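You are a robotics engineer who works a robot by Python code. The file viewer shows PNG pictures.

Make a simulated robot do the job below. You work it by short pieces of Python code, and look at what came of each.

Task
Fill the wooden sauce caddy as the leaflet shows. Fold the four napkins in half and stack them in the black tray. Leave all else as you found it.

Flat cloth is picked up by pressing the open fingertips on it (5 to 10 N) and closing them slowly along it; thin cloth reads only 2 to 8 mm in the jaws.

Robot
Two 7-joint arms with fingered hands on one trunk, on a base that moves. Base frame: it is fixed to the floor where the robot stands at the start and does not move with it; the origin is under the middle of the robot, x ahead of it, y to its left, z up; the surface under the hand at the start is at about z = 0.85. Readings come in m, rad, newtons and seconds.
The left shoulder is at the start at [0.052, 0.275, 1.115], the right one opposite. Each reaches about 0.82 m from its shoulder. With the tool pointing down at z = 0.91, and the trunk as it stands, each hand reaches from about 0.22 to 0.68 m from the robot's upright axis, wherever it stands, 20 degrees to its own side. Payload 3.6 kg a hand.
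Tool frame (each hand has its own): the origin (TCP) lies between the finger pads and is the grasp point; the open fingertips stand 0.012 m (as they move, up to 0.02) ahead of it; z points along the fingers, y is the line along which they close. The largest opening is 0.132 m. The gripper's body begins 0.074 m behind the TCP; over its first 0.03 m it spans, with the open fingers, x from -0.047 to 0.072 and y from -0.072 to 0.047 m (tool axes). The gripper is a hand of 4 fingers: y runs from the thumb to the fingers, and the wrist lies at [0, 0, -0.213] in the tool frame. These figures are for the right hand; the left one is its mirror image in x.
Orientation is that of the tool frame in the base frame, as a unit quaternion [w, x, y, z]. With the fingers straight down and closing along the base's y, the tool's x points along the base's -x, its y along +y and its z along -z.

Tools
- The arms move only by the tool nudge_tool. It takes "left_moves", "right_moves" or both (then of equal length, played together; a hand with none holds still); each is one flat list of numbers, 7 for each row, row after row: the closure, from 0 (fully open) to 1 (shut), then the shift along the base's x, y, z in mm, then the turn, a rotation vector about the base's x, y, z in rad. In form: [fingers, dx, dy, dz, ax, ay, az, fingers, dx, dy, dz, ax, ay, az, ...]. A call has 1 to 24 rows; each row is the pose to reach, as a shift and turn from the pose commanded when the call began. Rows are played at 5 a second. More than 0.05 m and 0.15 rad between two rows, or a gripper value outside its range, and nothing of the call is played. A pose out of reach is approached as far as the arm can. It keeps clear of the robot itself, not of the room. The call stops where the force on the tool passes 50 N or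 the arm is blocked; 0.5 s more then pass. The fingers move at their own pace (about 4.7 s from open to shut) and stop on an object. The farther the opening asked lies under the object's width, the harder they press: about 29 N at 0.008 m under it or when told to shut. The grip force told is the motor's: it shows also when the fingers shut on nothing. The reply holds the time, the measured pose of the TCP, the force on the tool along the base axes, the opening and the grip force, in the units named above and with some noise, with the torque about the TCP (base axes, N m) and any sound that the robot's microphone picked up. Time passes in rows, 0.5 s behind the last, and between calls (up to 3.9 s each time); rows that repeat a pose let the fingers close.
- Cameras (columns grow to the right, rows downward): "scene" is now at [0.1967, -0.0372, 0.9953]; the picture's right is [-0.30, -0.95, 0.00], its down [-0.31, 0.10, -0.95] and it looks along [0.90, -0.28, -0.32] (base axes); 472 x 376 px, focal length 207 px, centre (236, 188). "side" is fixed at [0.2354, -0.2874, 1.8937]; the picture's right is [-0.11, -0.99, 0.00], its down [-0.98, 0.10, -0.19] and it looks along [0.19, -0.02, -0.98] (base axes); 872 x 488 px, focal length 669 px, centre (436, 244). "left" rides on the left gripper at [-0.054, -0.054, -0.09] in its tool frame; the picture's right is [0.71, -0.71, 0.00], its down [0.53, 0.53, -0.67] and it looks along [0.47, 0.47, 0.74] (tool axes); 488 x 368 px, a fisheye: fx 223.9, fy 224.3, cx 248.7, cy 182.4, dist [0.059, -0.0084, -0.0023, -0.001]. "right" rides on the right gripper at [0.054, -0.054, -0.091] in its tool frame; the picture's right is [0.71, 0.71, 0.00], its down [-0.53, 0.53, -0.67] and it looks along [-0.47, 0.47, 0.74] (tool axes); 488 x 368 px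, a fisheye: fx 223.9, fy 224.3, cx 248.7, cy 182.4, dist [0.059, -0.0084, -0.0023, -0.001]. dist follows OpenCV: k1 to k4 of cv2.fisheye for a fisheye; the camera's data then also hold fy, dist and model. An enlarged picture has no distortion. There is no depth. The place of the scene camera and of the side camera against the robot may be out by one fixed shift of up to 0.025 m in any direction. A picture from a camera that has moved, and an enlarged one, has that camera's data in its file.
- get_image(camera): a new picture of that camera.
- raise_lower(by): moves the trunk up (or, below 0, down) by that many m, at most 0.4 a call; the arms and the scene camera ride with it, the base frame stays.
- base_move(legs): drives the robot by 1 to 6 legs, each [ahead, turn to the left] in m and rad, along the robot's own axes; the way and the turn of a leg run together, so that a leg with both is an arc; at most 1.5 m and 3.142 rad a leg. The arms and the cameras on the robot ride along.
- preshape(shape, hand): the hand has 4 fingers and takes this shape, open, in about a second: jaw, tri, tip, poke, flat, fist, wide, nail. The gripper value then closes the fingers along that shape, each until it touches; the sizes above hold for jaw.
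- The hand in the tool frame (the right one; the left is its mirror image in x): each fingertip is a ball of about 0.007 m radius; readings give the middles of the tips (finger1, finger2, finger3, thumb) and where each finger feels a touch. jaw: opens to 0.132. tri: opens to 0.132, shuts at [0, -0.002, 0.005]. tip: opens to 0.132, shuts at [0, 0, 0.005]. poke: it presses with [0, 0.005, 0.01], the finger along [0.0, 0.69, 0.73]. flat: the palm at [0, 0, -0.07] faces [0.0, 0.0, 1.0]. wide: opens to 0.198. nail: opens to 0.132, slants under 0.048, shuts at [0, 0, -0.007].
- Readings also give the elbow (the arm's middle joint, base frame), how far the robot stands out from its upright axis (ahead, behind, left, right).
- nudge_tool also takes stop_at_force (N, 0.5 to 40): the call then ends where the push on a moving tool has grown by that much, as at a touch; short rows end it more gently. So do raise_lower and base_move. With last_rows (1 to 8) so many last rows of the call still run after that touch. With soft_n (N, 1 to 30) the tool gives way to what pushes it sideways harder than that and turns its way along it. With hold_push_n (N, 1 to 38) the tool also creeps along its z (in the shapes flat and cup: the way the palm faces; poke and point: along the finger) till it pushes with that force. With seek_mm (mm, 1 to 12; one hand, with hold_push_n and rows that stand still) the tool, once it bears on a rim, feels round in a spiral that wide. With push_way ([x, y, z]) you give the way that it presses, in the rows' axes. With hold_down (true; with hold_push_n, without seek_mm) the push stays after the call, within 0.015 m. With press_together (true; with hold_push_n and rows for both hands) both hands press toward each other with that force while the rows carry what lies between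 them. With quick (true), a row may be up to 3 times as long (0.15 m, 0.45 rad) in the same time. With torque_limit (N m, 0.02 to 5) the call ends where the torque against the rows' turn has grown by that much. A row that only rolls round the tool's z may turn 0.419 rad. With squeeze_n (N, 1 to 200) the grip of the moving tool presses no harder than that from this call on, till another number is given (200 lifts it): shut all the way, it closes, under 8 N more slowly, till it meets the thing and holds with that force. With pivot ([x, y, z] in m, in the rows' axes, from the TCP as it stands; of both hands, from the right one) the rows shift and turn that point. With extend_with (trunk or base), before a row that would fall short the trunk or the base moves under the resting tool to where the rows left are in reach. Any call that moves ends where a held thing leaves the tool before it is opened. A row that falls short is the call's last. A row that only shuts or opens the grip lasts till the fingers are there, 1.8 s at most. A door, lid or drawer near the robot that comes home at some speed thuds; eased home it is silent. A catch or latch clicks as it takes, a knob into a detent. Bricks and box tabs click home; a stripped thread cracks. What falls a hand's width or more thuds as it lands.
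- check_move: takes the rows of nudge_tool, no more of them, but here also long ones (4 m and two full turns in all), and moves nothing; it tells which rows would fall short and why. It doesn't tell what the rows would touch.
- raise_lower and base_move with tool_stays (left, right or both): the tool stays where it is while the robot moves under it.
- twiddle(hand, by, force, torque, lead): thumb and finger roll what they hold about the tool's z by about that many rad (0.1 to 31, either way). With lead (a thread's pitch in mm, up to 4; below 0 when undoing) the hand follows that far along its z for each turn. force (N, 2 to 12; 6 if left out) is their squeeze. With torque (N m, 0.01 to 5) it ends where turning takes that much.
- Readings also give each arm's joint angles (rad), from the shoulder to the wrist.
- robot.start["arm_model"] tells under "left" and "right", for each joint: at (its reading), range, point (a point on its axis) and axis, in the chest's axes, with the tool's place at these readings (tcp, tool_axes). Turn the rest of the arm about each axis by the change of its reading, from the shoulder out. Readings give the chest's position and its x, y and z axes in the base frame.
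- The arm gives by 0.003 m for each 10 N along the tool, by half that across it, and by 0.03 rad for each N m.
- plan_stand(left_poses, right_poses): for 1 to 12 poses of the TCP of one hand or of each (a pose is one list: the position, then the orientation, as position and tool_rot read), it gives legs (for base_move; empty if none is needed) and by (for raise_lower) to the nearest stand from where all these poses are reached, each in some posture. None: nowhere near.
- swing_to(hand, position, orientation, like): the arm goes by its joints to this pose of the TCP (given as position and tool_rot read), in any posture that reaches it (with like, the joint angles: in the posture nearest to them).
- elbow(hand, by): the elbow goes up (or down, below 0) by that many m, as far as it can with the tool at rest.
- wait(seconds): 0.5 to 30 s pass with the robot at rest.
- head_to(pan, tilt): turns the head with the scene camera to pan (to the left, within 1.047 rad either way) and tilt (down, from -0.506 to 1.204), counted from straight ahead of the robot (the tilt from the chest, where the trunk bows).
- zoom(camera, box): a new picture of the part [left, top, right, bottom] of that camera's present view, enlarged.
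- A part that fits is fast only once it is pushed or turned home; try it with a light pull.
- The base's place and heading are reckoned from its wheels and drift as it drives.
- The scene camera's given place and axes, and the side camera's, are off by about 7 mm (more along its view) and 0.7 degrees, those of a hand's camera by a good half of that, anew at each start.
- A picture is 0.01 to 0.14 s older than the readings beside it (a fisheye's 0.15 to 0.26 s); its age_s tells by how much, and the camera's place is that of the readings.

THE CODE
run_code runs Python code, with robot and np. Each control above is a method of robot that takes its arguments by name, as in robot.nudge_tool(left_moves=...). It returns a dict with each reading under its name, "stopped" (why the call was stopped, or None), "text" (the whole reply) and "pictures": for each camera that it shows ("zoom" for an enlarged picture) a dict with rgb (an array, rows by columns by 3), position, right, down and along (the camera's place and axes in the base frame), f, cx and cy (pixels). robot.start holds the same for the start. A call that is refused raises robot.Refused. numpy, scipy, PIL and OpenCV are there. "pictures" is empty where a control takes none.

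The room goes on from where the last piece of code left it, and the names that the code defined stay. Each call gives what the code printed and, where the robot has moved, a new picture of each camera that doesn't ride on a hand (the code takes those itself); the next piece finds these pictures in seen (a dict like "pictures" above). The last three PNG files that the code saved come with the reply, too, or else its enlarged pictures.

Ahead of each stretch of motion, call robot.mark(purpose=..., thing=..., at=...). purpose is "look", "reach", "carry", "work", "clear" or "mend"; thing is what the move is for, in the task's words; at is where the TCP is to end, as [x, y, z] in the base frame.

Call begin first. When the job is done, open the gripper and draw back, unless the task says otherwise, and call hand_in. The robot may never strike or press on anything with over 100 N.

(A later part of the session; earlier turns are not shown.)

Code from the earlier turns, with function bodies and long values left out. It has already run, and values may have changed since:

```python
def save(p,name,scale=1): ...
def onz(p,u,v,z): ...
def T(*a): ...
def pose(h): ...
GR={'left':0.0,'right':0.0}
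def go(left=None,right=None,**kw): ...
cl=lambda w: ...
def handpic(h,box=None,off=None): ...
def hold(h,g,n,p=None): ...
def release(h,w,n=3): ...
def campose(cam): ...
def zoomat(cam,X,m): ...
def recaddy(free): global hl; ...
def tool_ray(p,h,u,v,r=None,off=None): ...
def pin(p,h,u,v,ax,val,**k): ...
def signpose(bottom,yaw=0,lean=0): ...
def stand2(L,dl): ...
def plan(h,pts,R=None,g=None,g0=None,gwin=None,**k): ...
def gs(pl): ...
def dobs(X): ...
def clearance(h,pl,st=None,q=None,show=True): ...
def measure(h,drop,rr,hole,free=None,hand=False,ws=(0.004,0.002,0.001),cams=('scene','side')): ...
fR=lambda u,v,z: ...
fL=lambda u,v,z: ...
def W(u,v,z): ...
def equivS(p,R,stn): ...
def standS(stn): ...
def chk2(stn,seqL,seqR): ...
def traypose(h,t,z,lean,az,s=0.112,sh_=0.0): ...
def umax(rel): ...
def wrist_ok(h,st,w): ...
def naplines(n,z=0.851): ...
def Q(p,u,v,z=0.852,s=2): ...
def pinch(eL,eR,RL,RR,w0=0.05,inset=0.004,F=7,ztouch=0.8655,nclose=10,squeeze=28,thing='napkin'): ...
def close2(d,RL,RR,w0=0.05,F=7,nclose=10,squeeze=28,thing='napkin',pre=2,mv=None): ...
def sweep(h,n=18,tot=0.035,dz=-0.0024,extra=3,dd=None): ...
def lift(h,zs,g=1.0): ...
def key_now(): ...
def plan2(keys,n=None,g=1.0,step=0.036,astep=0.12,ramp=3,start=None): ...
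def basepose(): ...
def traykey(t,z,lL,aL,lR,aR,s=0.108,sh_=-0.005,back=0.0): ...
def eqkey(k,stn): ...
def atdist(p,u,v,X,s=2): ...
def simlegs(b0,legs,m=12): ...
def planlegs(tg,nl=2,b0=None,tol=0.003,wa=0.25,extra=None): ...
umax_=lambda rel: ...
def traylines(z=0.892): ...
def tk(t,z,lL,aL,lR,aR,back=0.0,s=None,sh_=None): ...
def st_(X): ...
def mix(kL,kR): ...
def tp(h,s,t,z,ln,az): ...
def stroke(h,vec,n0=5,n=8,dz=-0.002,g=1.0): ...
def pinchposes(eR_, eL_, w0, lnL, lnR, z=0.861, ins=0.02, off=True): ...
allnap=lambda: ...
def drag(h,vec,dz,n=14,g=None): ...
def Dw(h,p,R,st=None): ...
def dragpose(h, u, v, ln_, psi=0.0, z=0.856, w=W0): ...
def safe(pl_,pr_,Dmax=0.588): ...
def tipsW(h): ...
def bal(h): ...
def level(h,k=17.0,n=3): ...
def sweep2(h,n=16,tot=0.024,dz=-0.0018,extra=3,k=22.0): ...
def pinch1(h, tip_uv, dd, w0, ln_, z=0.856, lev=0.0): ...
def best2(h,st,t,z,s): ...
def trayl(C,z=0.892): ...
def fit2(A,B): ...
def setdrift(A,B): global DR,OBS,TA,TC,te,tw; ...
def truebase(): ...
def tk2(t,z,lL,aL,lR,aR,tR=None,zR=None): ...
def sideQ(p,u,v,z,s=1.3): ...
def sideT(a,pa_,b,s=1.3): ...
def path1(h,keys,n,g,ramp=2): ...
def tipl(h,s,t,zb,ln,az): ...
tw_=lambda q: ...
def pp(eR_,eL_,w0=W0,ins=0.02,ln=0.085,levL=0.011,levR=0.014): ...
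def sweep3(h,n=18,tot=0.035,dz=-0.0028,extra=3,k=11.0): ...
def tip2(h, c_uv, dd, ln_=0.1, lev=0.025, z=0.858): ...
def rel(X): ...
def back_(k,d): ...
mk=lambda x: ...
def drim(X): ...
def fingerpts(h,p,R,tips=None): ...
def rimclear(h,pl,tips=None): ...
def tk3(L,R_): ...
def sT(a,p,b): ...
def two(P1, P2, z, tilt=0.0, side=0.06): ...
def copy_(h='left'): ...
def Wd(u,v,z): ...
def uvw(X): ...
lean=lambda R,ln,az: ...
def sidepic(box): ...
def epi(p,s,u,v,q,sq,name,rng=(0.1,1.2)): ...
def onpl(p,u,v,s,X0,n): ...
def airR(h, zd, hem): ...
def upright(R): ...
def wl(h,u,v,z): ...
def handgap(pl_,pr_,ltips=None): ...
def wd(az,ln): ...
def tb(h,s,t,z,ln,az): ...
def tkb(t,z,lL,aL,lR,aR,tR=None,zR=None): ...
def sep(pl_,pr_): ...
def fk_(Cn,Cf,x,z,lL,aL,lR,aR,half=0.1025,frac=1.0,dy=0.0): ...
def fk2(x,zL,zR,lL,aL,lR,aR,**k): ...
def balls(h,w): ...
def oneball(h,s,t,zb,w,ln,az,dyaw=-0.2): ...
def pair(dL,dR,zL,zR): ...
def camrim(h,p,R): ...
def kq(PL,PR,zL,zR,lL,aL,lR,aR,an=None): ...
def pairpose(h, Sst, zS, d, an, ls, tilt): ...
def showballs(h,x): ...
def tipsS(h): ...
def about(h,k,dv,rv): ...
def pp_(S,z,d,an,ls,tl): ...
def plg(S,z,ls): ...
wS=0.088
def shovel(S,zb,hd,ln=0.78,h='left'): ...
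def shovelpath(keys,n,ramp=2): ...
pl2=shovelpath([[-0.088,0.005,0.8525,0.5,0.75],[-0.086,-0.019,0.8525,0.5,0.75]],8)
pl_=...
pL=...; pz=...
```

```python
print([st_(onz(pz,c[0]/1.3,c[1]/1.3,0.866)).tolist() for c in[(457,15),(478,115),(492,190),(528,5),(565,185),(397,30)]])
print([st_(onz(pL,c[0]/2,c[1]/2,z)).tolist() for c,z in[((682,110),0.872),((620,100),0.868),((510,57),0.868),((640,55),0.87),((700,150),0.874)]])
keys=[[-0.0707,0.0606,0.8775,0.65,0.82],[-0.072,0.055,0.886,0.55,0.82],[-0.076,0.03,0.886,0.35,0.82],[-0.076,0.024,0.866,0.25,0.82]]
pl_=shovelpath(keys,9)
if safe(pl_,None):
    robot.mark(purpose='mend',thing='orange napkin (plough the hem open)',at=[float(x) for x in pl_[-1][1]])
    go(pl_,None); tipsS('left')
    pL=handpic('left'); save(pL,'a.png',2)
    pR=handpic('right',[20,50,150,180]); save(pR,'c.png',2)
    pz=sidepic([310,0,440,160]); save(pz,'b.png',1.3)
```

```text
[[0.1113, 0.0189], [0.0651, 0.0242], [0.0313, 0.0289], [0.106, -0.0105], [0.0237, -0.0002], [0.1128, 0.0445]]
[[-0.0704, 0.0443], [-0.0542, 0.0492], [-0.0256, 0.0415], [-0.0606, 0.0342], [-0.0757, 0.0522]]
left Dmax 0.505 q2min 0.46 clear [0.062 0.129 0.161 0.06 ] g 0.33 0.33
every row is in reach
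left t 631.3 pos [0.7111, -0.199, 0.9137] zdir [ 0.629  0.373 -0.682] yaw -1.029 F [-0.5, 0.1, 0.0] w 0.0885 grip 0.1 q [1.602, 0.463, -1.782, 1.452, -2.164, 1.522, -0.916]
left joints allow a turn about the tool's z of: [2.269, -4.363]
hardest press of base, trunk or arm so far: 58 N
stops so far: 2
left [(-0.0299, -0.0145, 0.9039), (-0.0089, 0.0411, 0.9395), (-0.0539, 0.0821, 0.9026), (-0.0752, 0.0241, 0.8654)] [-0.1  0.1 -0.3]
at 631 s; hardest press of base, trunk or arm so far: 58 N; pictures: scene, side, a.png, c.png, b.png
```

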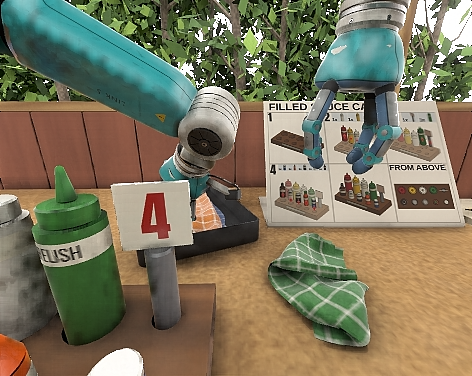

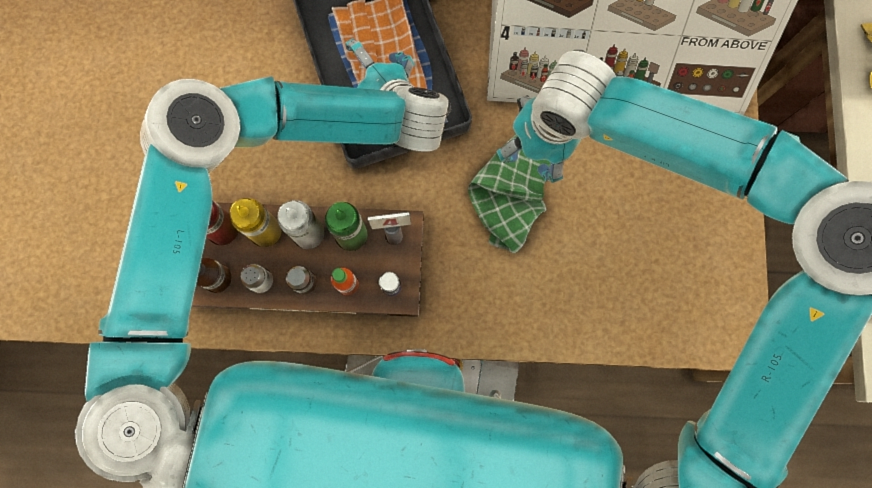

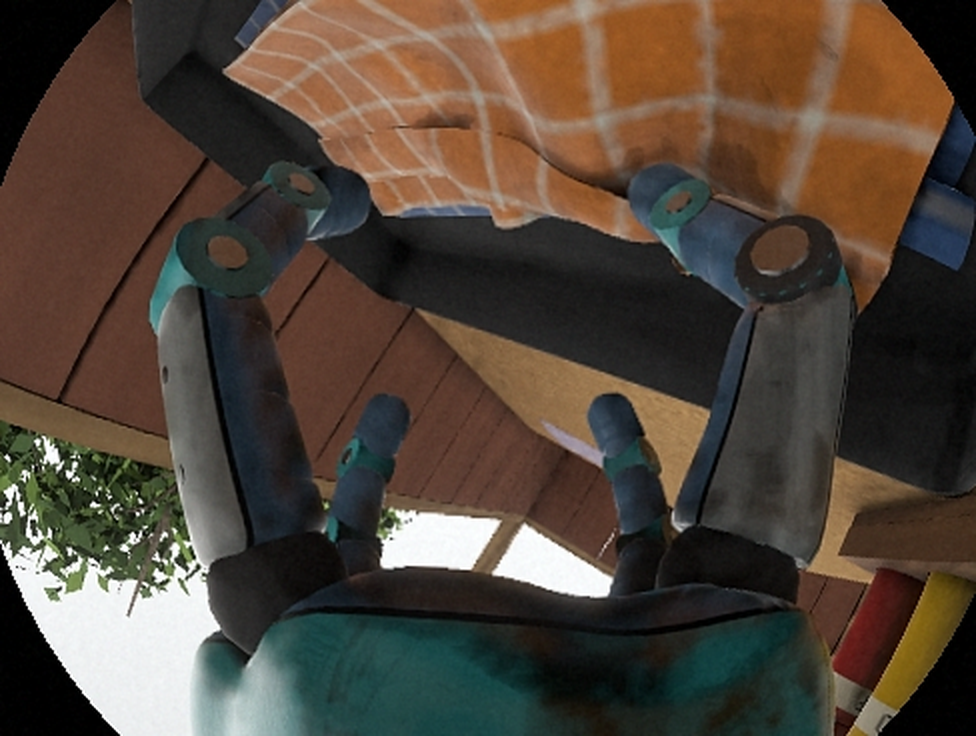

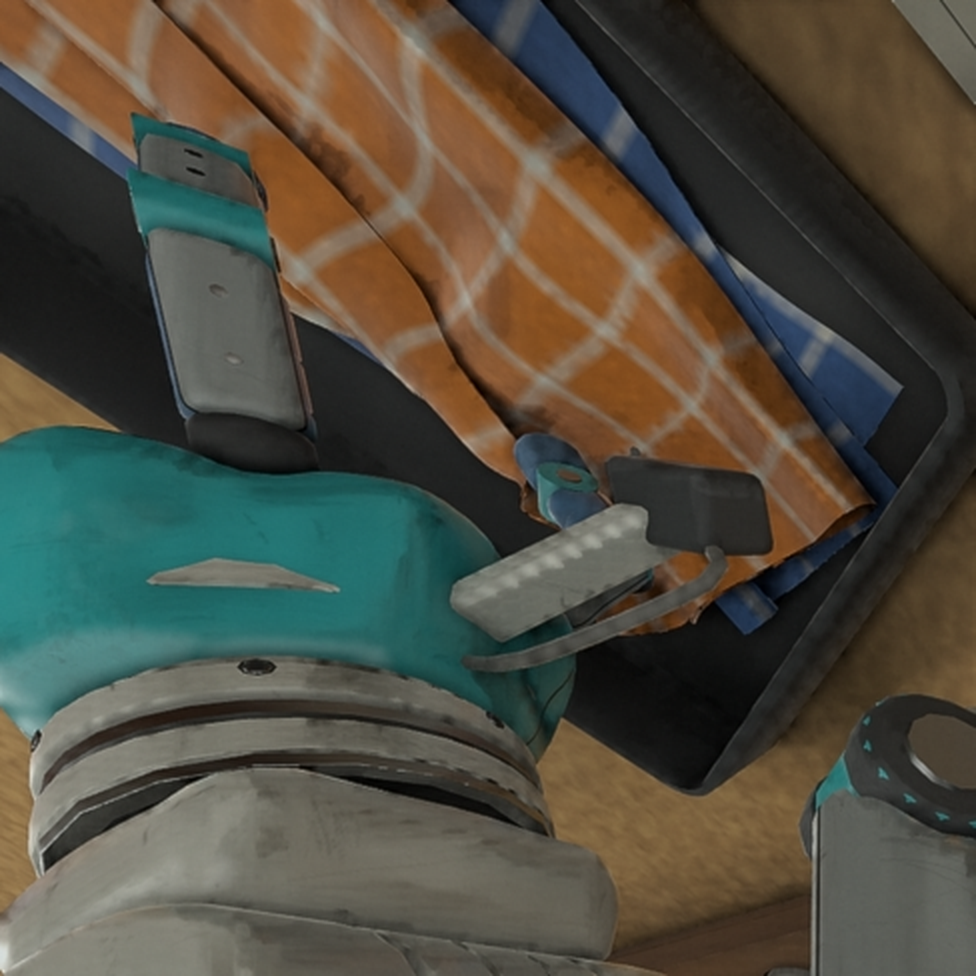

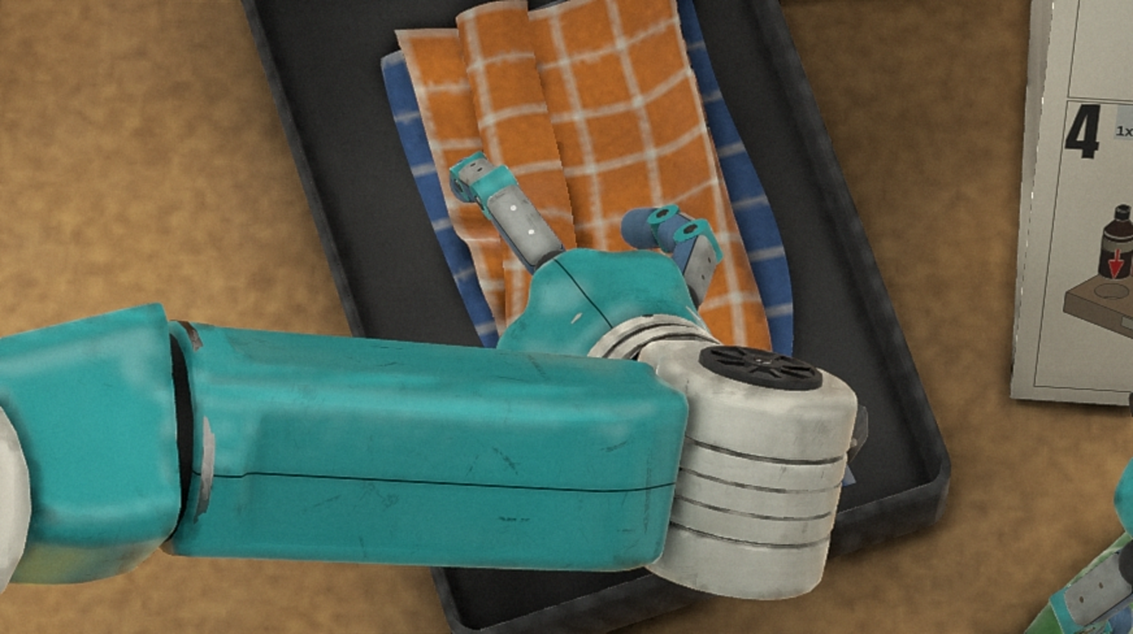

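```python
keys=[[-0.0752,0.0241,0.8654,0.25,0.82],[-0.077,0.03,0.858,0.25,0.84],[-0.062,0.037,0.859,0.2,0.84],[-0.048,0.039,0.864,0.15,0.84],[-0.033,0.039,0.867,0.1,0.84]]
pl_=shovelpath(keys,12); print(rimclear('left',pl_,balls('left',wS)),camrim('left',*pl_[3][1:]))
if safe(pl_,None):
    robot.mark(purpose='mend',thing='orange napkin (plough the hem open)',at=[float(x) for x in pl_[-1][1]])
    go(pl_,None); tipsS('left')
    pL=handpic('left'); save(pL,'a.png',2)
    pR=handpic('right',[20,50,150,180]); save(pR,'c.png',2)
    pz=sidepic([310,0,440,160]); save(pz,'b.png',1.3)
```

```text
[0.013 0.009 0.006 0.005 0.005 0.006 0.007 0.01  0.011 0.012 0.013 0.013] (array([-0.1394, -0.0459]), np.float64(0.926), np.float64(0.014))
left Dmax 0.49 q2min 0.45 clear [0.052 0.138 0.156 0.05 ] g 0.33 0.33
every row is in reach
left t 634.1 pos [0.7487, -0.1775, 0.9155] zdir [ 0.686  0.282 -0.671] yaw -1.181 F [-0.3, 0.1, 0.7] w 0.0885 grip 0.1 q [1.6, 0.562, -1.829, 1.473, -2.253, 1.358, -1.044]
left joints allow a turn about the tool's z of: [2.094, -4.538]
hardest press of base, trunk or arm so far: 58 N
stops so far: 2
left [(0.0053, -0.0064, 0.9056), (0.0337, 0.0453, 0.9419), (-0.0041, 0.0927, 0.9047), (-0.0332, 0.0387, 0.8668)] [0.1 0.1 0.4]
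at 634 s; hardest press of base, trunk or arm so far: 58 N; pictures: scene, side, a.png, c.png, b.png
```

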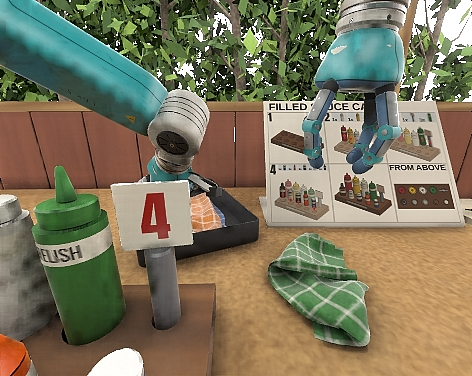

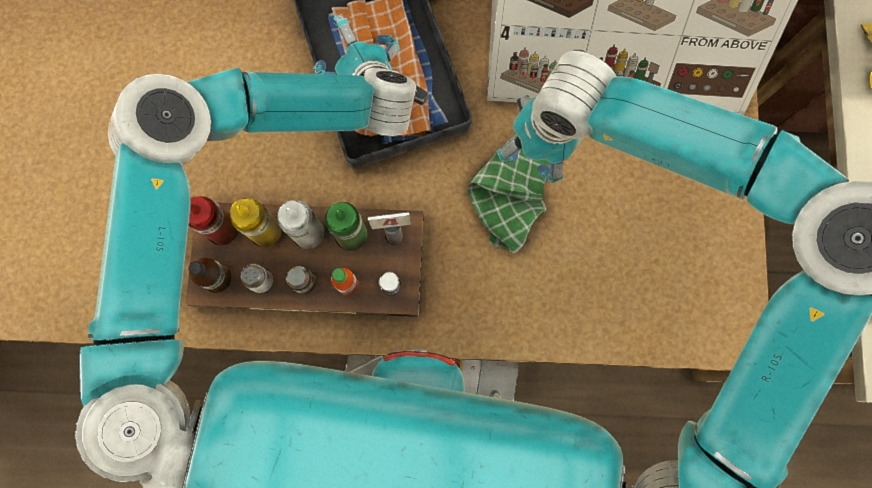

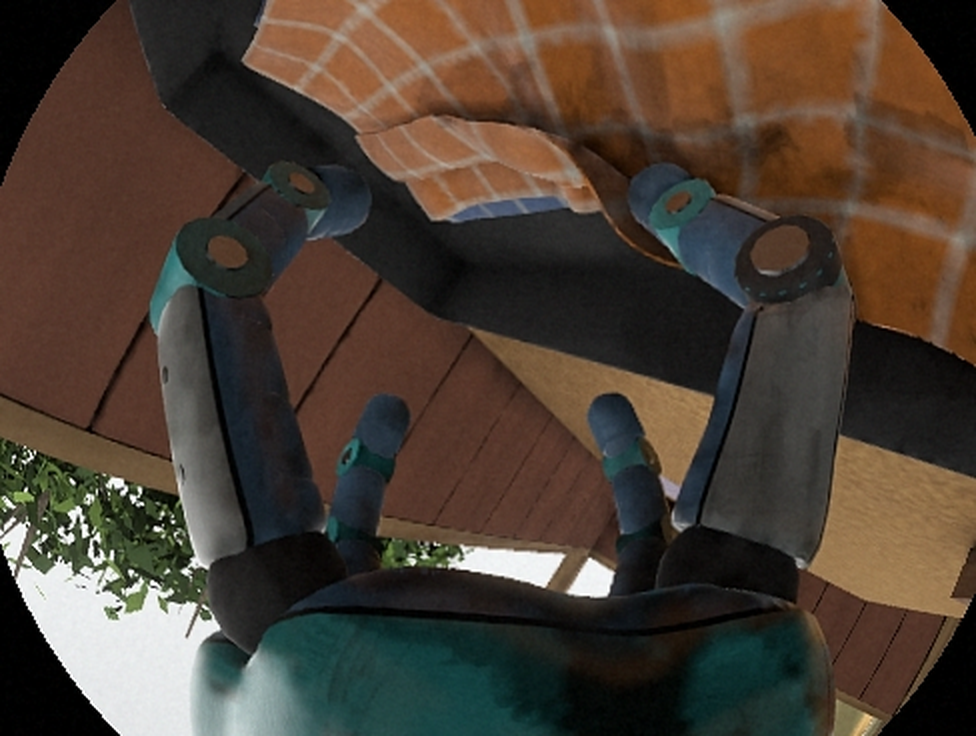

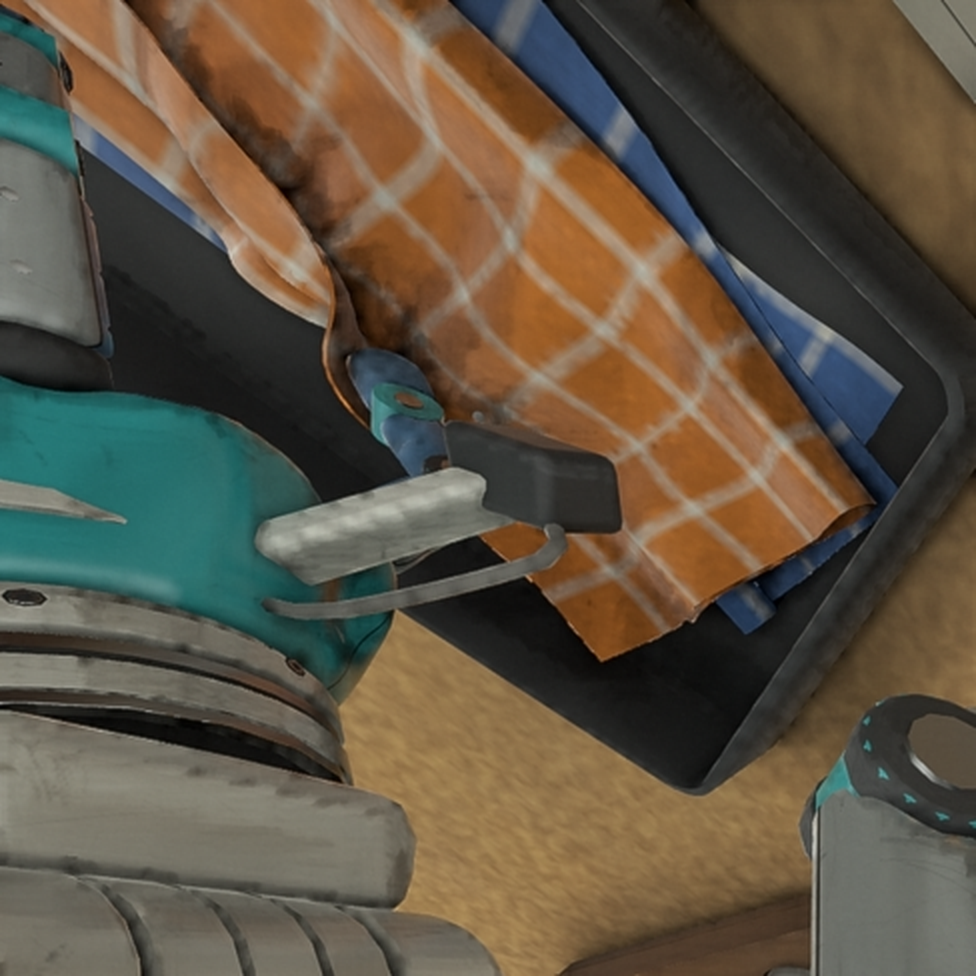

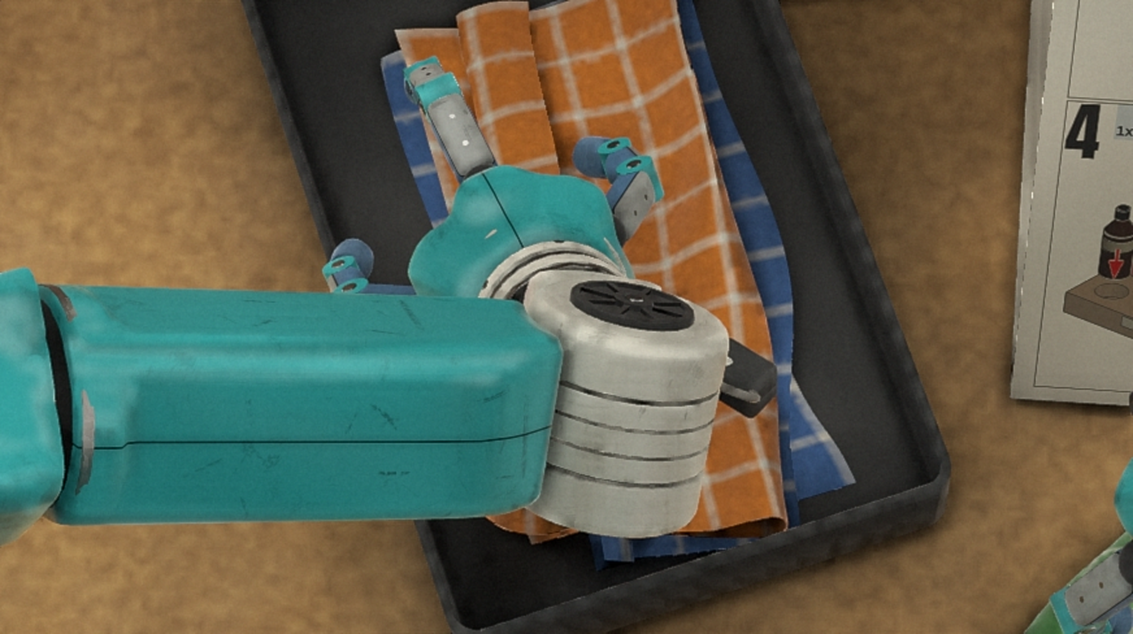

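```python
keys=[[-0.0332,0.0387,0.8668,0.1,0.84],[0.0,0.034,0.866,0.0,0.84],[0.04,0.027,0.863,-0.1,0.84],[0.078,0.023,0.861,-0.12,0.84],[0.09,0.034,0.864,-0.12,0.84],[0.09,0.042,0.885,-0.12,0.84]]
pl_=shovelpath(keys,19); print(rimclear('left',pl_,balls('left',wS)))
if safe(pl_,None):
    robot.mark(purpose='mend',thing='orange napkin (plough the hem open)',at=[float(x) for x in pl_[-1][1]])
    go(pl_,None); tipsS('left')
    pL=handpic('left'); save(pL,'a.png',2)
    pR=handpic('right',[0,20,150,180]); save(pR,'c.png',2)
    pz=sidepic([310,0,440,160]); save(pz,'b.png',1.3)
```

```text
[0.013 0.014 0.014 0.015 0.015 0.016 0.017 0.019 0.02  0.02  0.021 0.022 0.023 0.022 0.018 0.016 0.02  0.028 0.032]
left Dmax 0.559 q2min 0.52 clear [0.078 0.177 0.177 0.072] g 0.33 0.33
every row is in reach
left t 638.3 pos [0.867, -0.1457, 0.9328] zdir [ 0.738  0.125 -0.664] yaw -1.401 F [-0.7, -0.2, -0.1] w 0.0885 grip 0.1 q [1.56, 0.606, -1.829, 1.091, -2.215, 0.923, -1.506]
left joints allow a turn about the tool's z of: [1.571, -5.061]
hardest press of base, trunk or arm so far: 58 N
stops so far: 2
left [(0.117, -0.0103, 0.923), (0.1558, 0.0341, 0.9595), (0.1296, 0.0884, 0.922), (0.0897, 0.042, 0.8838)] [-0.3 -0.2 -0.4]
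at 638 s; hardest press of base, trunk or arm so far: 58 N; pictures: scene, side, a.png, c.png, b.png
```

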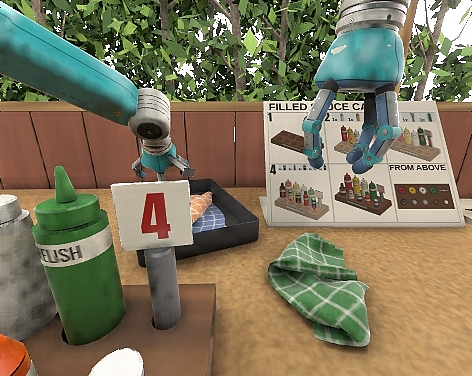

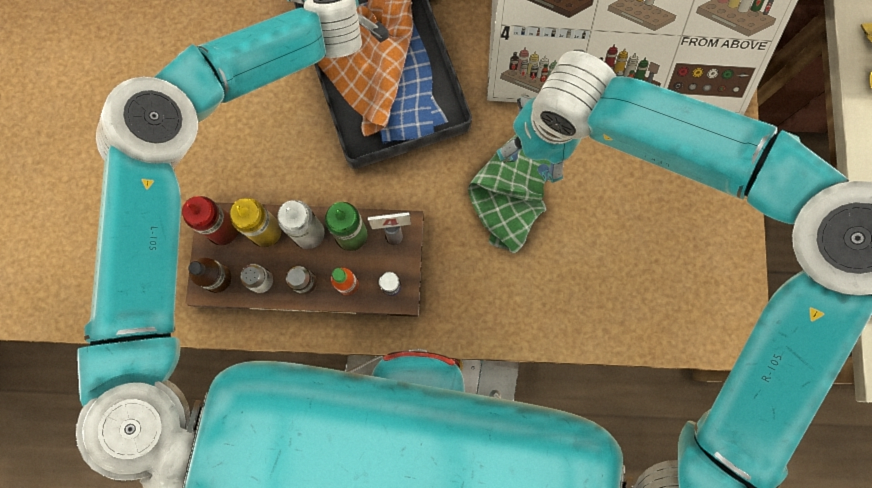

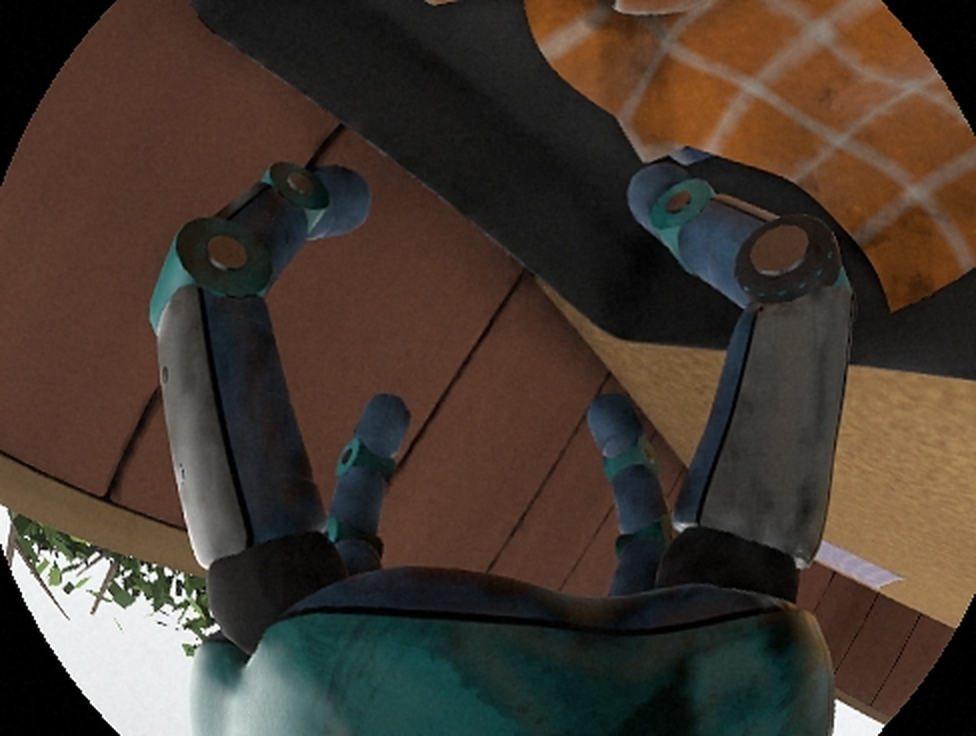

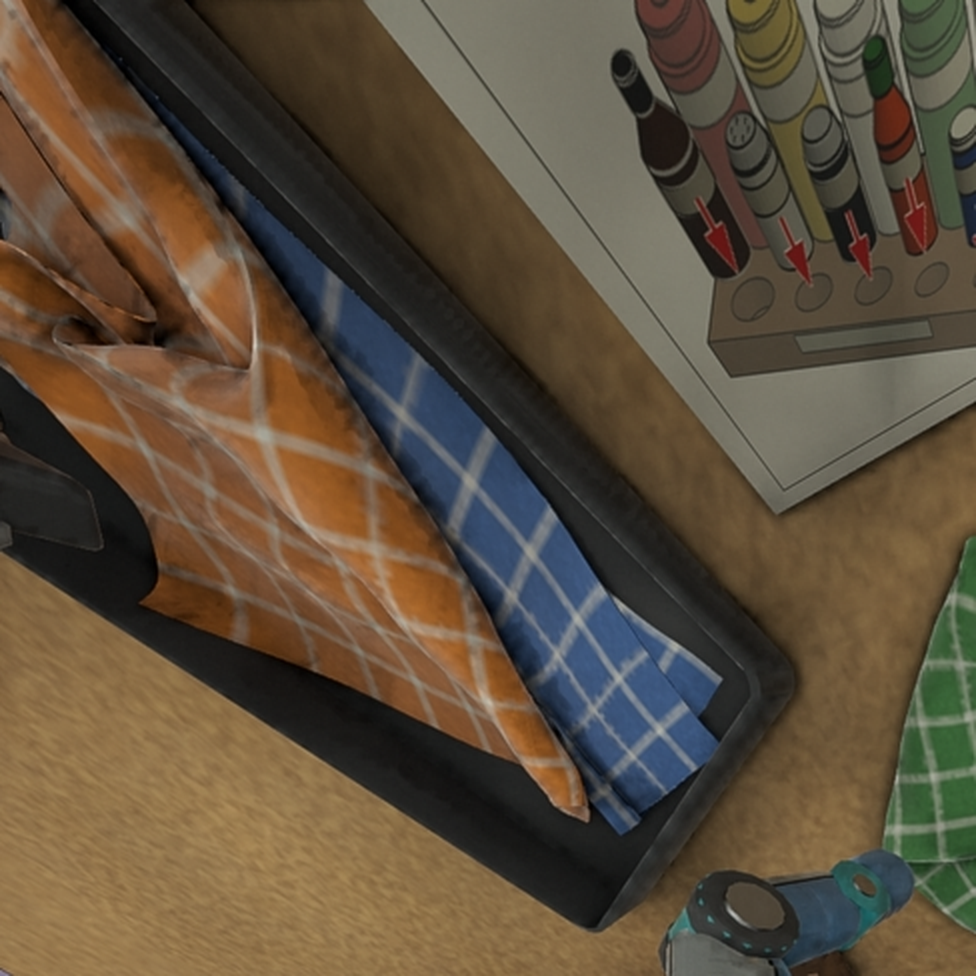

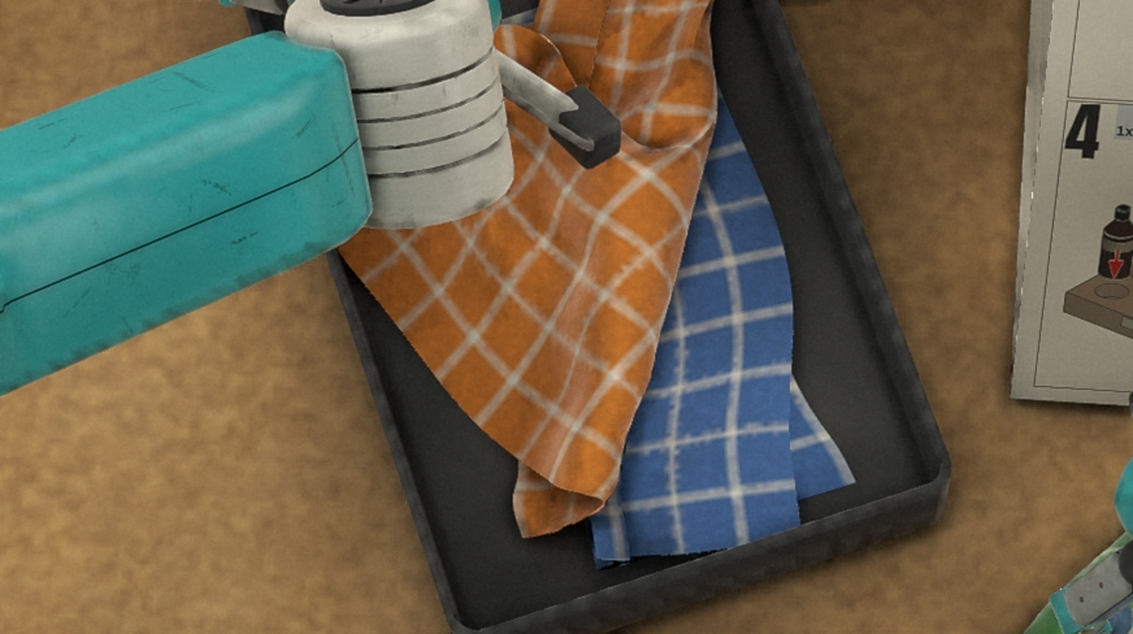

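```python
k=tb('left',0.0,0.05,0.975,0.25,-0.4)
pl_=plan('left',[pose('left')[0]+[0,0,0.02],k[0]],k[1],cl(0.05),rwin=(0.1,1))
if safe(pl_,None):
    robot.mark(purpose='mend',thing='orange napkin (take it up again)',at=[float(x) for x in pl_[-1][1]])
    go(pl_,None)
    pL=handpic('left'); save(pL,'a.png',2)
    pR=handpic('right',[0,0,170,180]); save(pR,'c.png',2)
    pz=sidepic([310,0,440,160]); save(pz,'b.png',1.3)
```

```text
left Dmax 0.546 q2min 0.61 clear [0.171 0.192 0.246 0.106] g 0.62 0.62
every row is in reach
left t 641.3 pos [0.7485, -0.1672, 0.982] zdir [ 0.208 -0.133 -0.969] yaw -0.499 F [-0.7, 0.5, 0.0] w 0.0498 grip 0.1 q [1.559, 0.829, -1.464, 1.292, -1.513, 1.213, -1.059]
left joints allow a turn about the tool's z of: [1.92, -4.014]
hardest press of base, trunk or arm so far: 58 N
stops so far: 2
at 641 s; hardest press of base, trunk or arm so far: 58 N; pictures: scene, side, a.png, c.png, b.png
```

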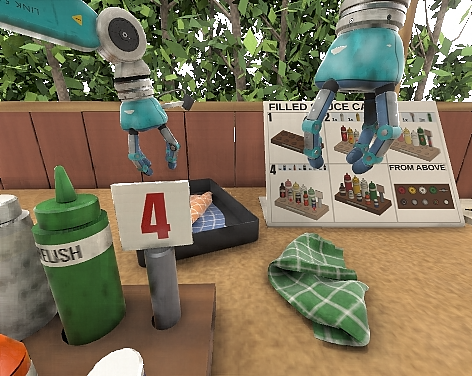

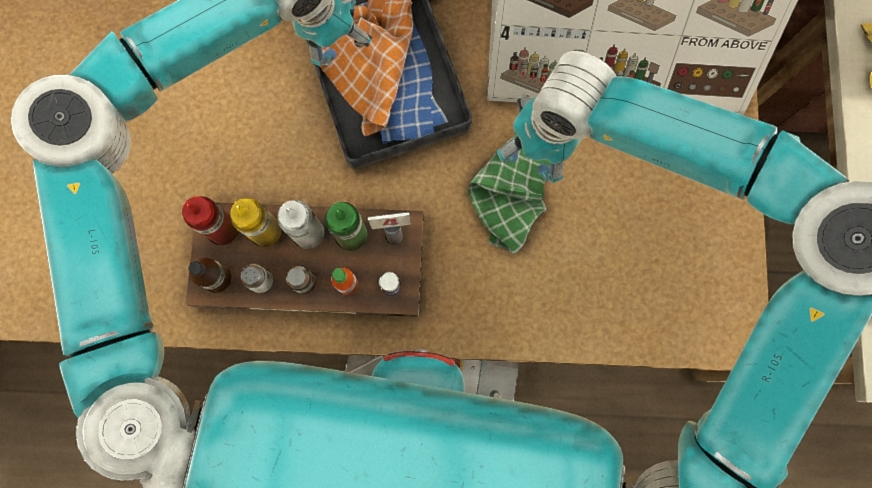

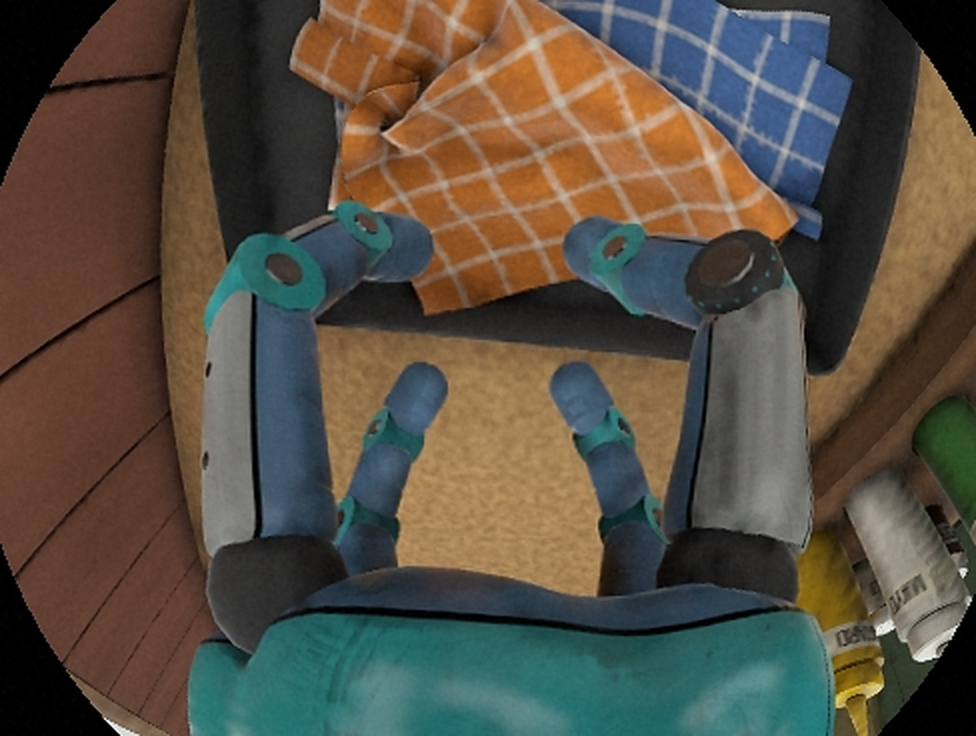

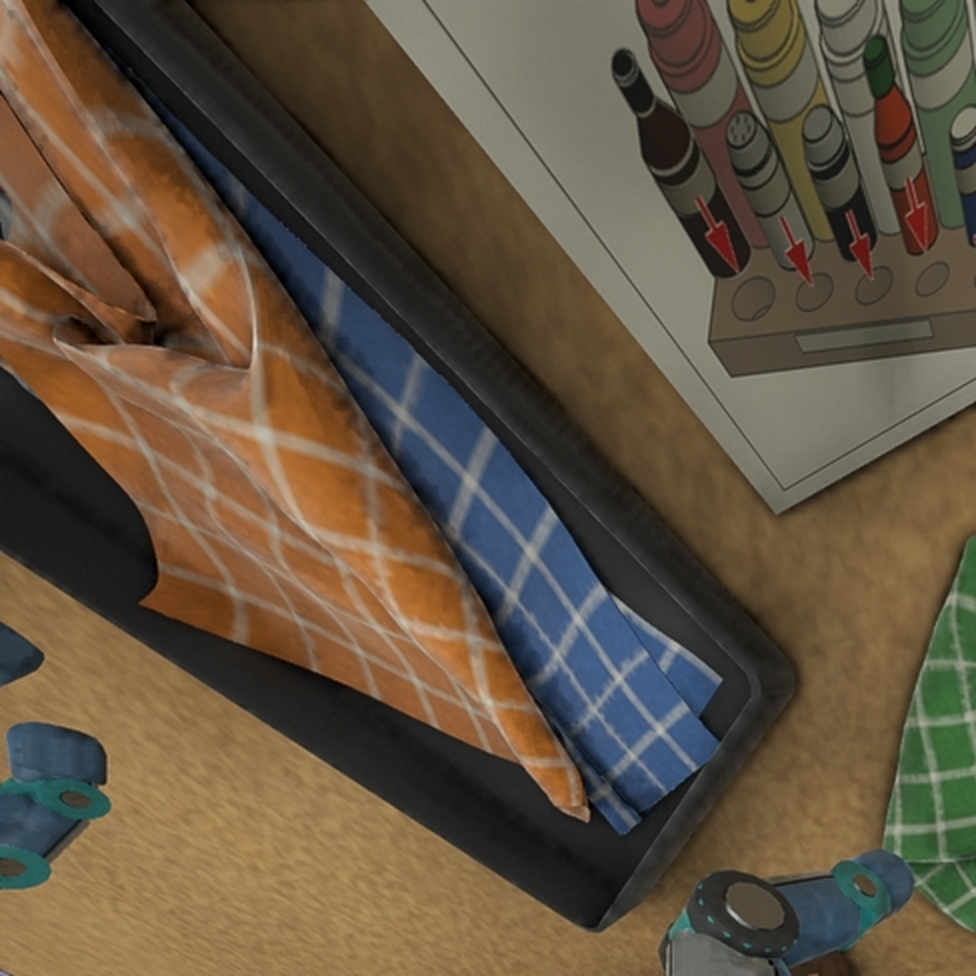

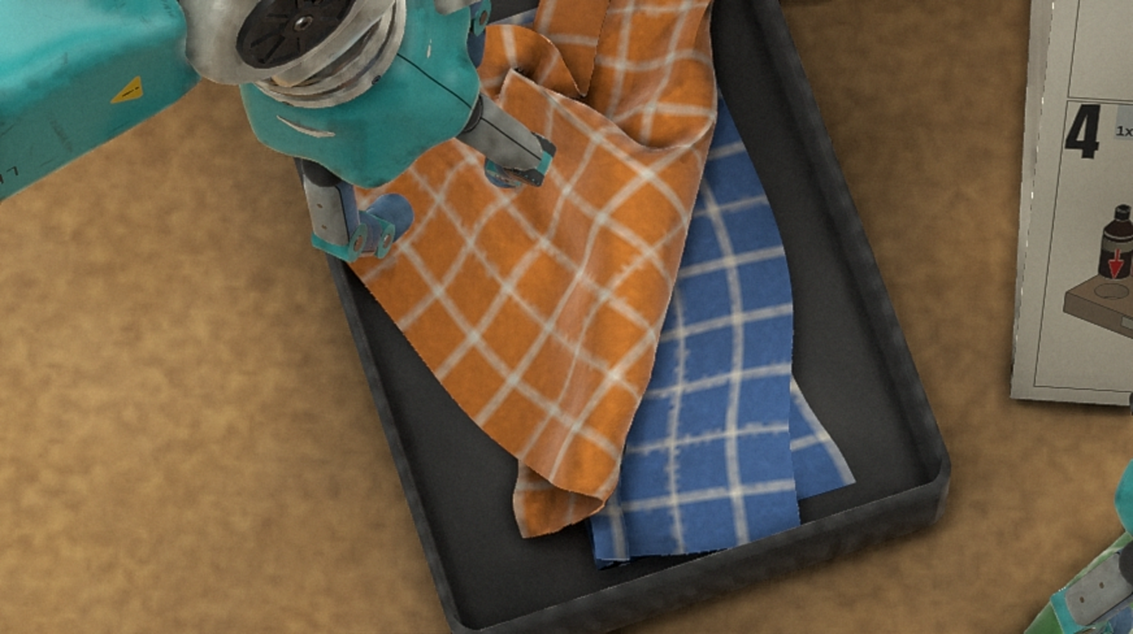

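```python
pL2=handpic('left',[135,0,275,125]); save(pL2,'a.png',2)
pR2=handpic('right',[0,20,70,100]); save(pR2,'b.png',2)
pz2=sidepic([345,0,420,50]); save(pz2,'c.png',1.3)
```

```text
at 641 s; hardest press of base, trunk or arm so far: 58 N; pictures: a.png, b.png, c.png
```

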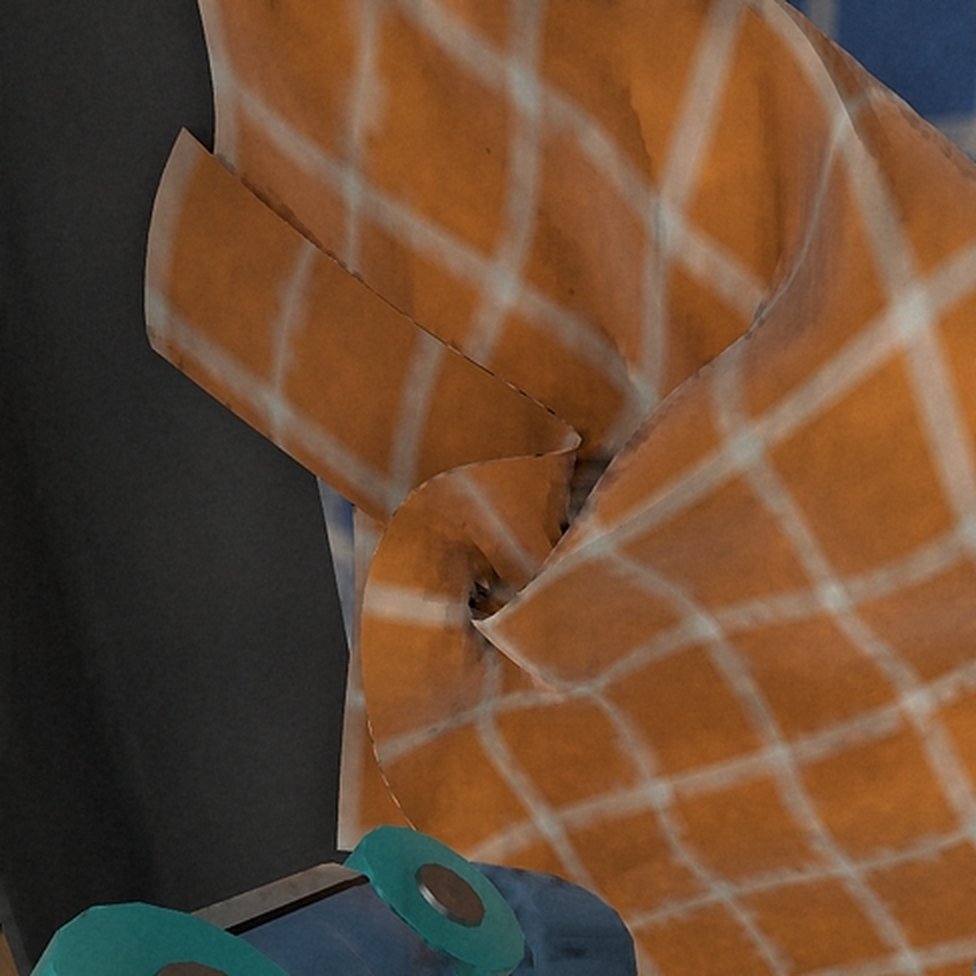

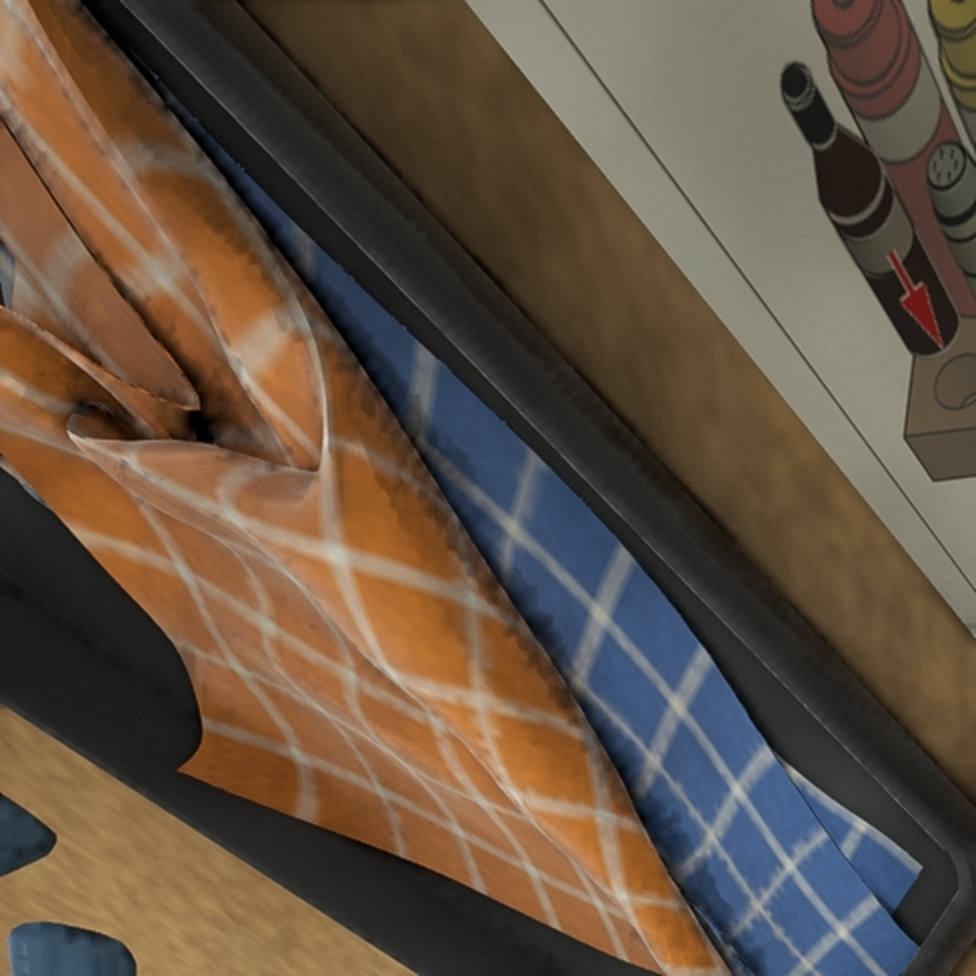

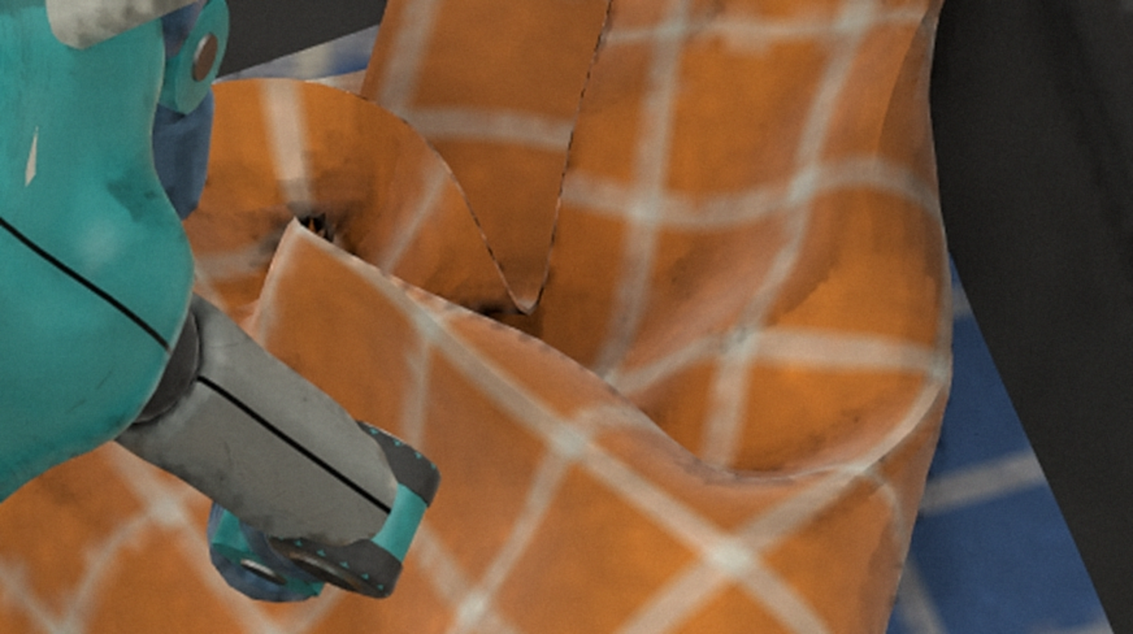

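```python
for nm,a in [('hem1',((pL2,2,365,597),(pz2,1.3,281,80))),('hem2',((pL2,2,465,472),(pz2,1.3,445,172))),('pleat tip',((pL2,2,474,620),(pz2,1.3,298,220))),('pleat tip',((pL2,2,474,620),(pR2,2,68,430))),
             ('V',((pL2,2,578,443),(pz2,1.3,528,310))),('V',((pL2,2,578,443),(pR2,2,198,405))),('ridge',((pL2,2,605,548),(pz2,1.3,428,325))),('cross',((pL2,2,742,445),(pz2,1.3,570,440))),('cross2',((pL2,2,910,305),(pz2,1.3,730,560))),
             ('wall corner',((pL,2,425,315),(pR2,2,179,770))),('foldend',((pL,2,798,215),(pz,1.3,606,503))),('foldend',((pR,2,588,818),(pz,1.3,606,503)))]:
    X,e=T(*a); print(nm,st_(X),X[2].round(4),e)
```

```text
hem1 [0.079  0.0023] 0.8993 [1.2 1.2]
hem2 [ 0.0592 -0.0128] 0.9027 [0.5 0.5]
pleat tip [0.0674 0.0052] 0.8871 [0.9 0.9]
pleat tip [0.0705 0.007 ] 0.8722 [3.2 3.2]
V [ 0.0503 -0.0184] 0.8808 [0.1 0.1]
V [ 0.0556 -0.0187] 0.8597 [2.1 2.1]
ridge [ 0.0411 -0.0045] 0.9006 [0.5 0.5]
cross [ 0.0224 -0.0166] 0.8975 [0.2 0.2]
cross2 [ 0.0012 -0.0307] 0.8963 [0.4 0.4]
wall corner [0.055  0.1009] 0.8708 [1.5 1.5]
foldend [-0.1198  0.0267] 0.8829 [0.8 0.8]
foldend [-0.127   0.0278] 0.8877 [5.1 5.1]
at 641 s; hardest press of base, trunk or arm so far: 58 N; pictures: none, as the robot has not moved
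```

```python
k=tb('left',0.058,-0.002,0.882,0.42,-0.15); k2=tb('left',0.058,-0.002,0.871,0.42,-0.15)
pl_=plan('left',[k[0]+[0,0,0.03],k[0]],k[1],cl(0.05),step=0.024)
pl_+=[(1.0,k[0]+(k2[0]-k[0])*f,k[1]) for f in np.linspace(0,1,10)[1:]]+[(1.0,k2[0],k[1])]*3
print(len(pl_))
if safe(pl_,None):
    robot.mark(purpose='mend',thing='orange napkin (grip its raised pleat)',at=[float(x) for x in k2[0]])
    go(pl_,None,squeeze_n=25); tipsS('left')
    pl_=plan('left',[tb('left',0.045,0.0,0.94,0.42,-0.15)[0]],None,1.0,step=0.02)
    robot.mark(purpose='mend',thing='orange napkin (lift it out)',at=[float(x) for x in pl_[-1][1]])
    go(pl_,None)
    pL=handpic('left'); save(pL,'a.png',2)
    pR=handpic('right',[0,0,170,180]); save(pR,'c.png',2)
    pz=sidepic([310,0,440,160]); save(pz,'b.png',1.3)
```

```text
20
left Dmax 0.57 q2min 0.53 clear [0.192 0.196 0.258 0.07 ] g 0.62 1.0
every row is in reach
left t 645.7 pos [0.8171, -0.2012, 0.8776] zdir [ 0.392 -0.117 -0.912] yaw -0.478 F [-0.6, 0.1, 0.7] w 0.0 grip 24.7 q [1.424, 0.536, -1.539, 0.89, -1.714, 0.934, -1.108]
left joints allow a turn about the tool's z of: [1.745, -4.189]
hardest press of base, trunk or arm so far: 58 N
stops so far: 2
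left [(0.0631, -0.0066, 0.8646), (0.0604, 0.0005, 0.8655), (0.0544, 0.001, 0.8585), (0.052, -0.0076, 0.8646)] [-0.2  0.1  0.4]
left t 647.3 pos [0.8045, -0.203, 0.9464] zdir [ 0.392 -0.117 -0.912] yaw -0.478 F [-0.7, 0.1, 0.3] w 0.0 grip 24.6 q [1.529, 0.646, -1.52, 1.073, -1.698, 1.042, -1.031]
left joints allow a turn about the tool's z of: [1.92, -4.014]
hardest press of base, trunk or arm so far: 58 N
stops so far: 2
at 647 s; hardest press of base, trunk or arm so far: 58 N; pictures: scene, side, a.png, c.png, b.png
```

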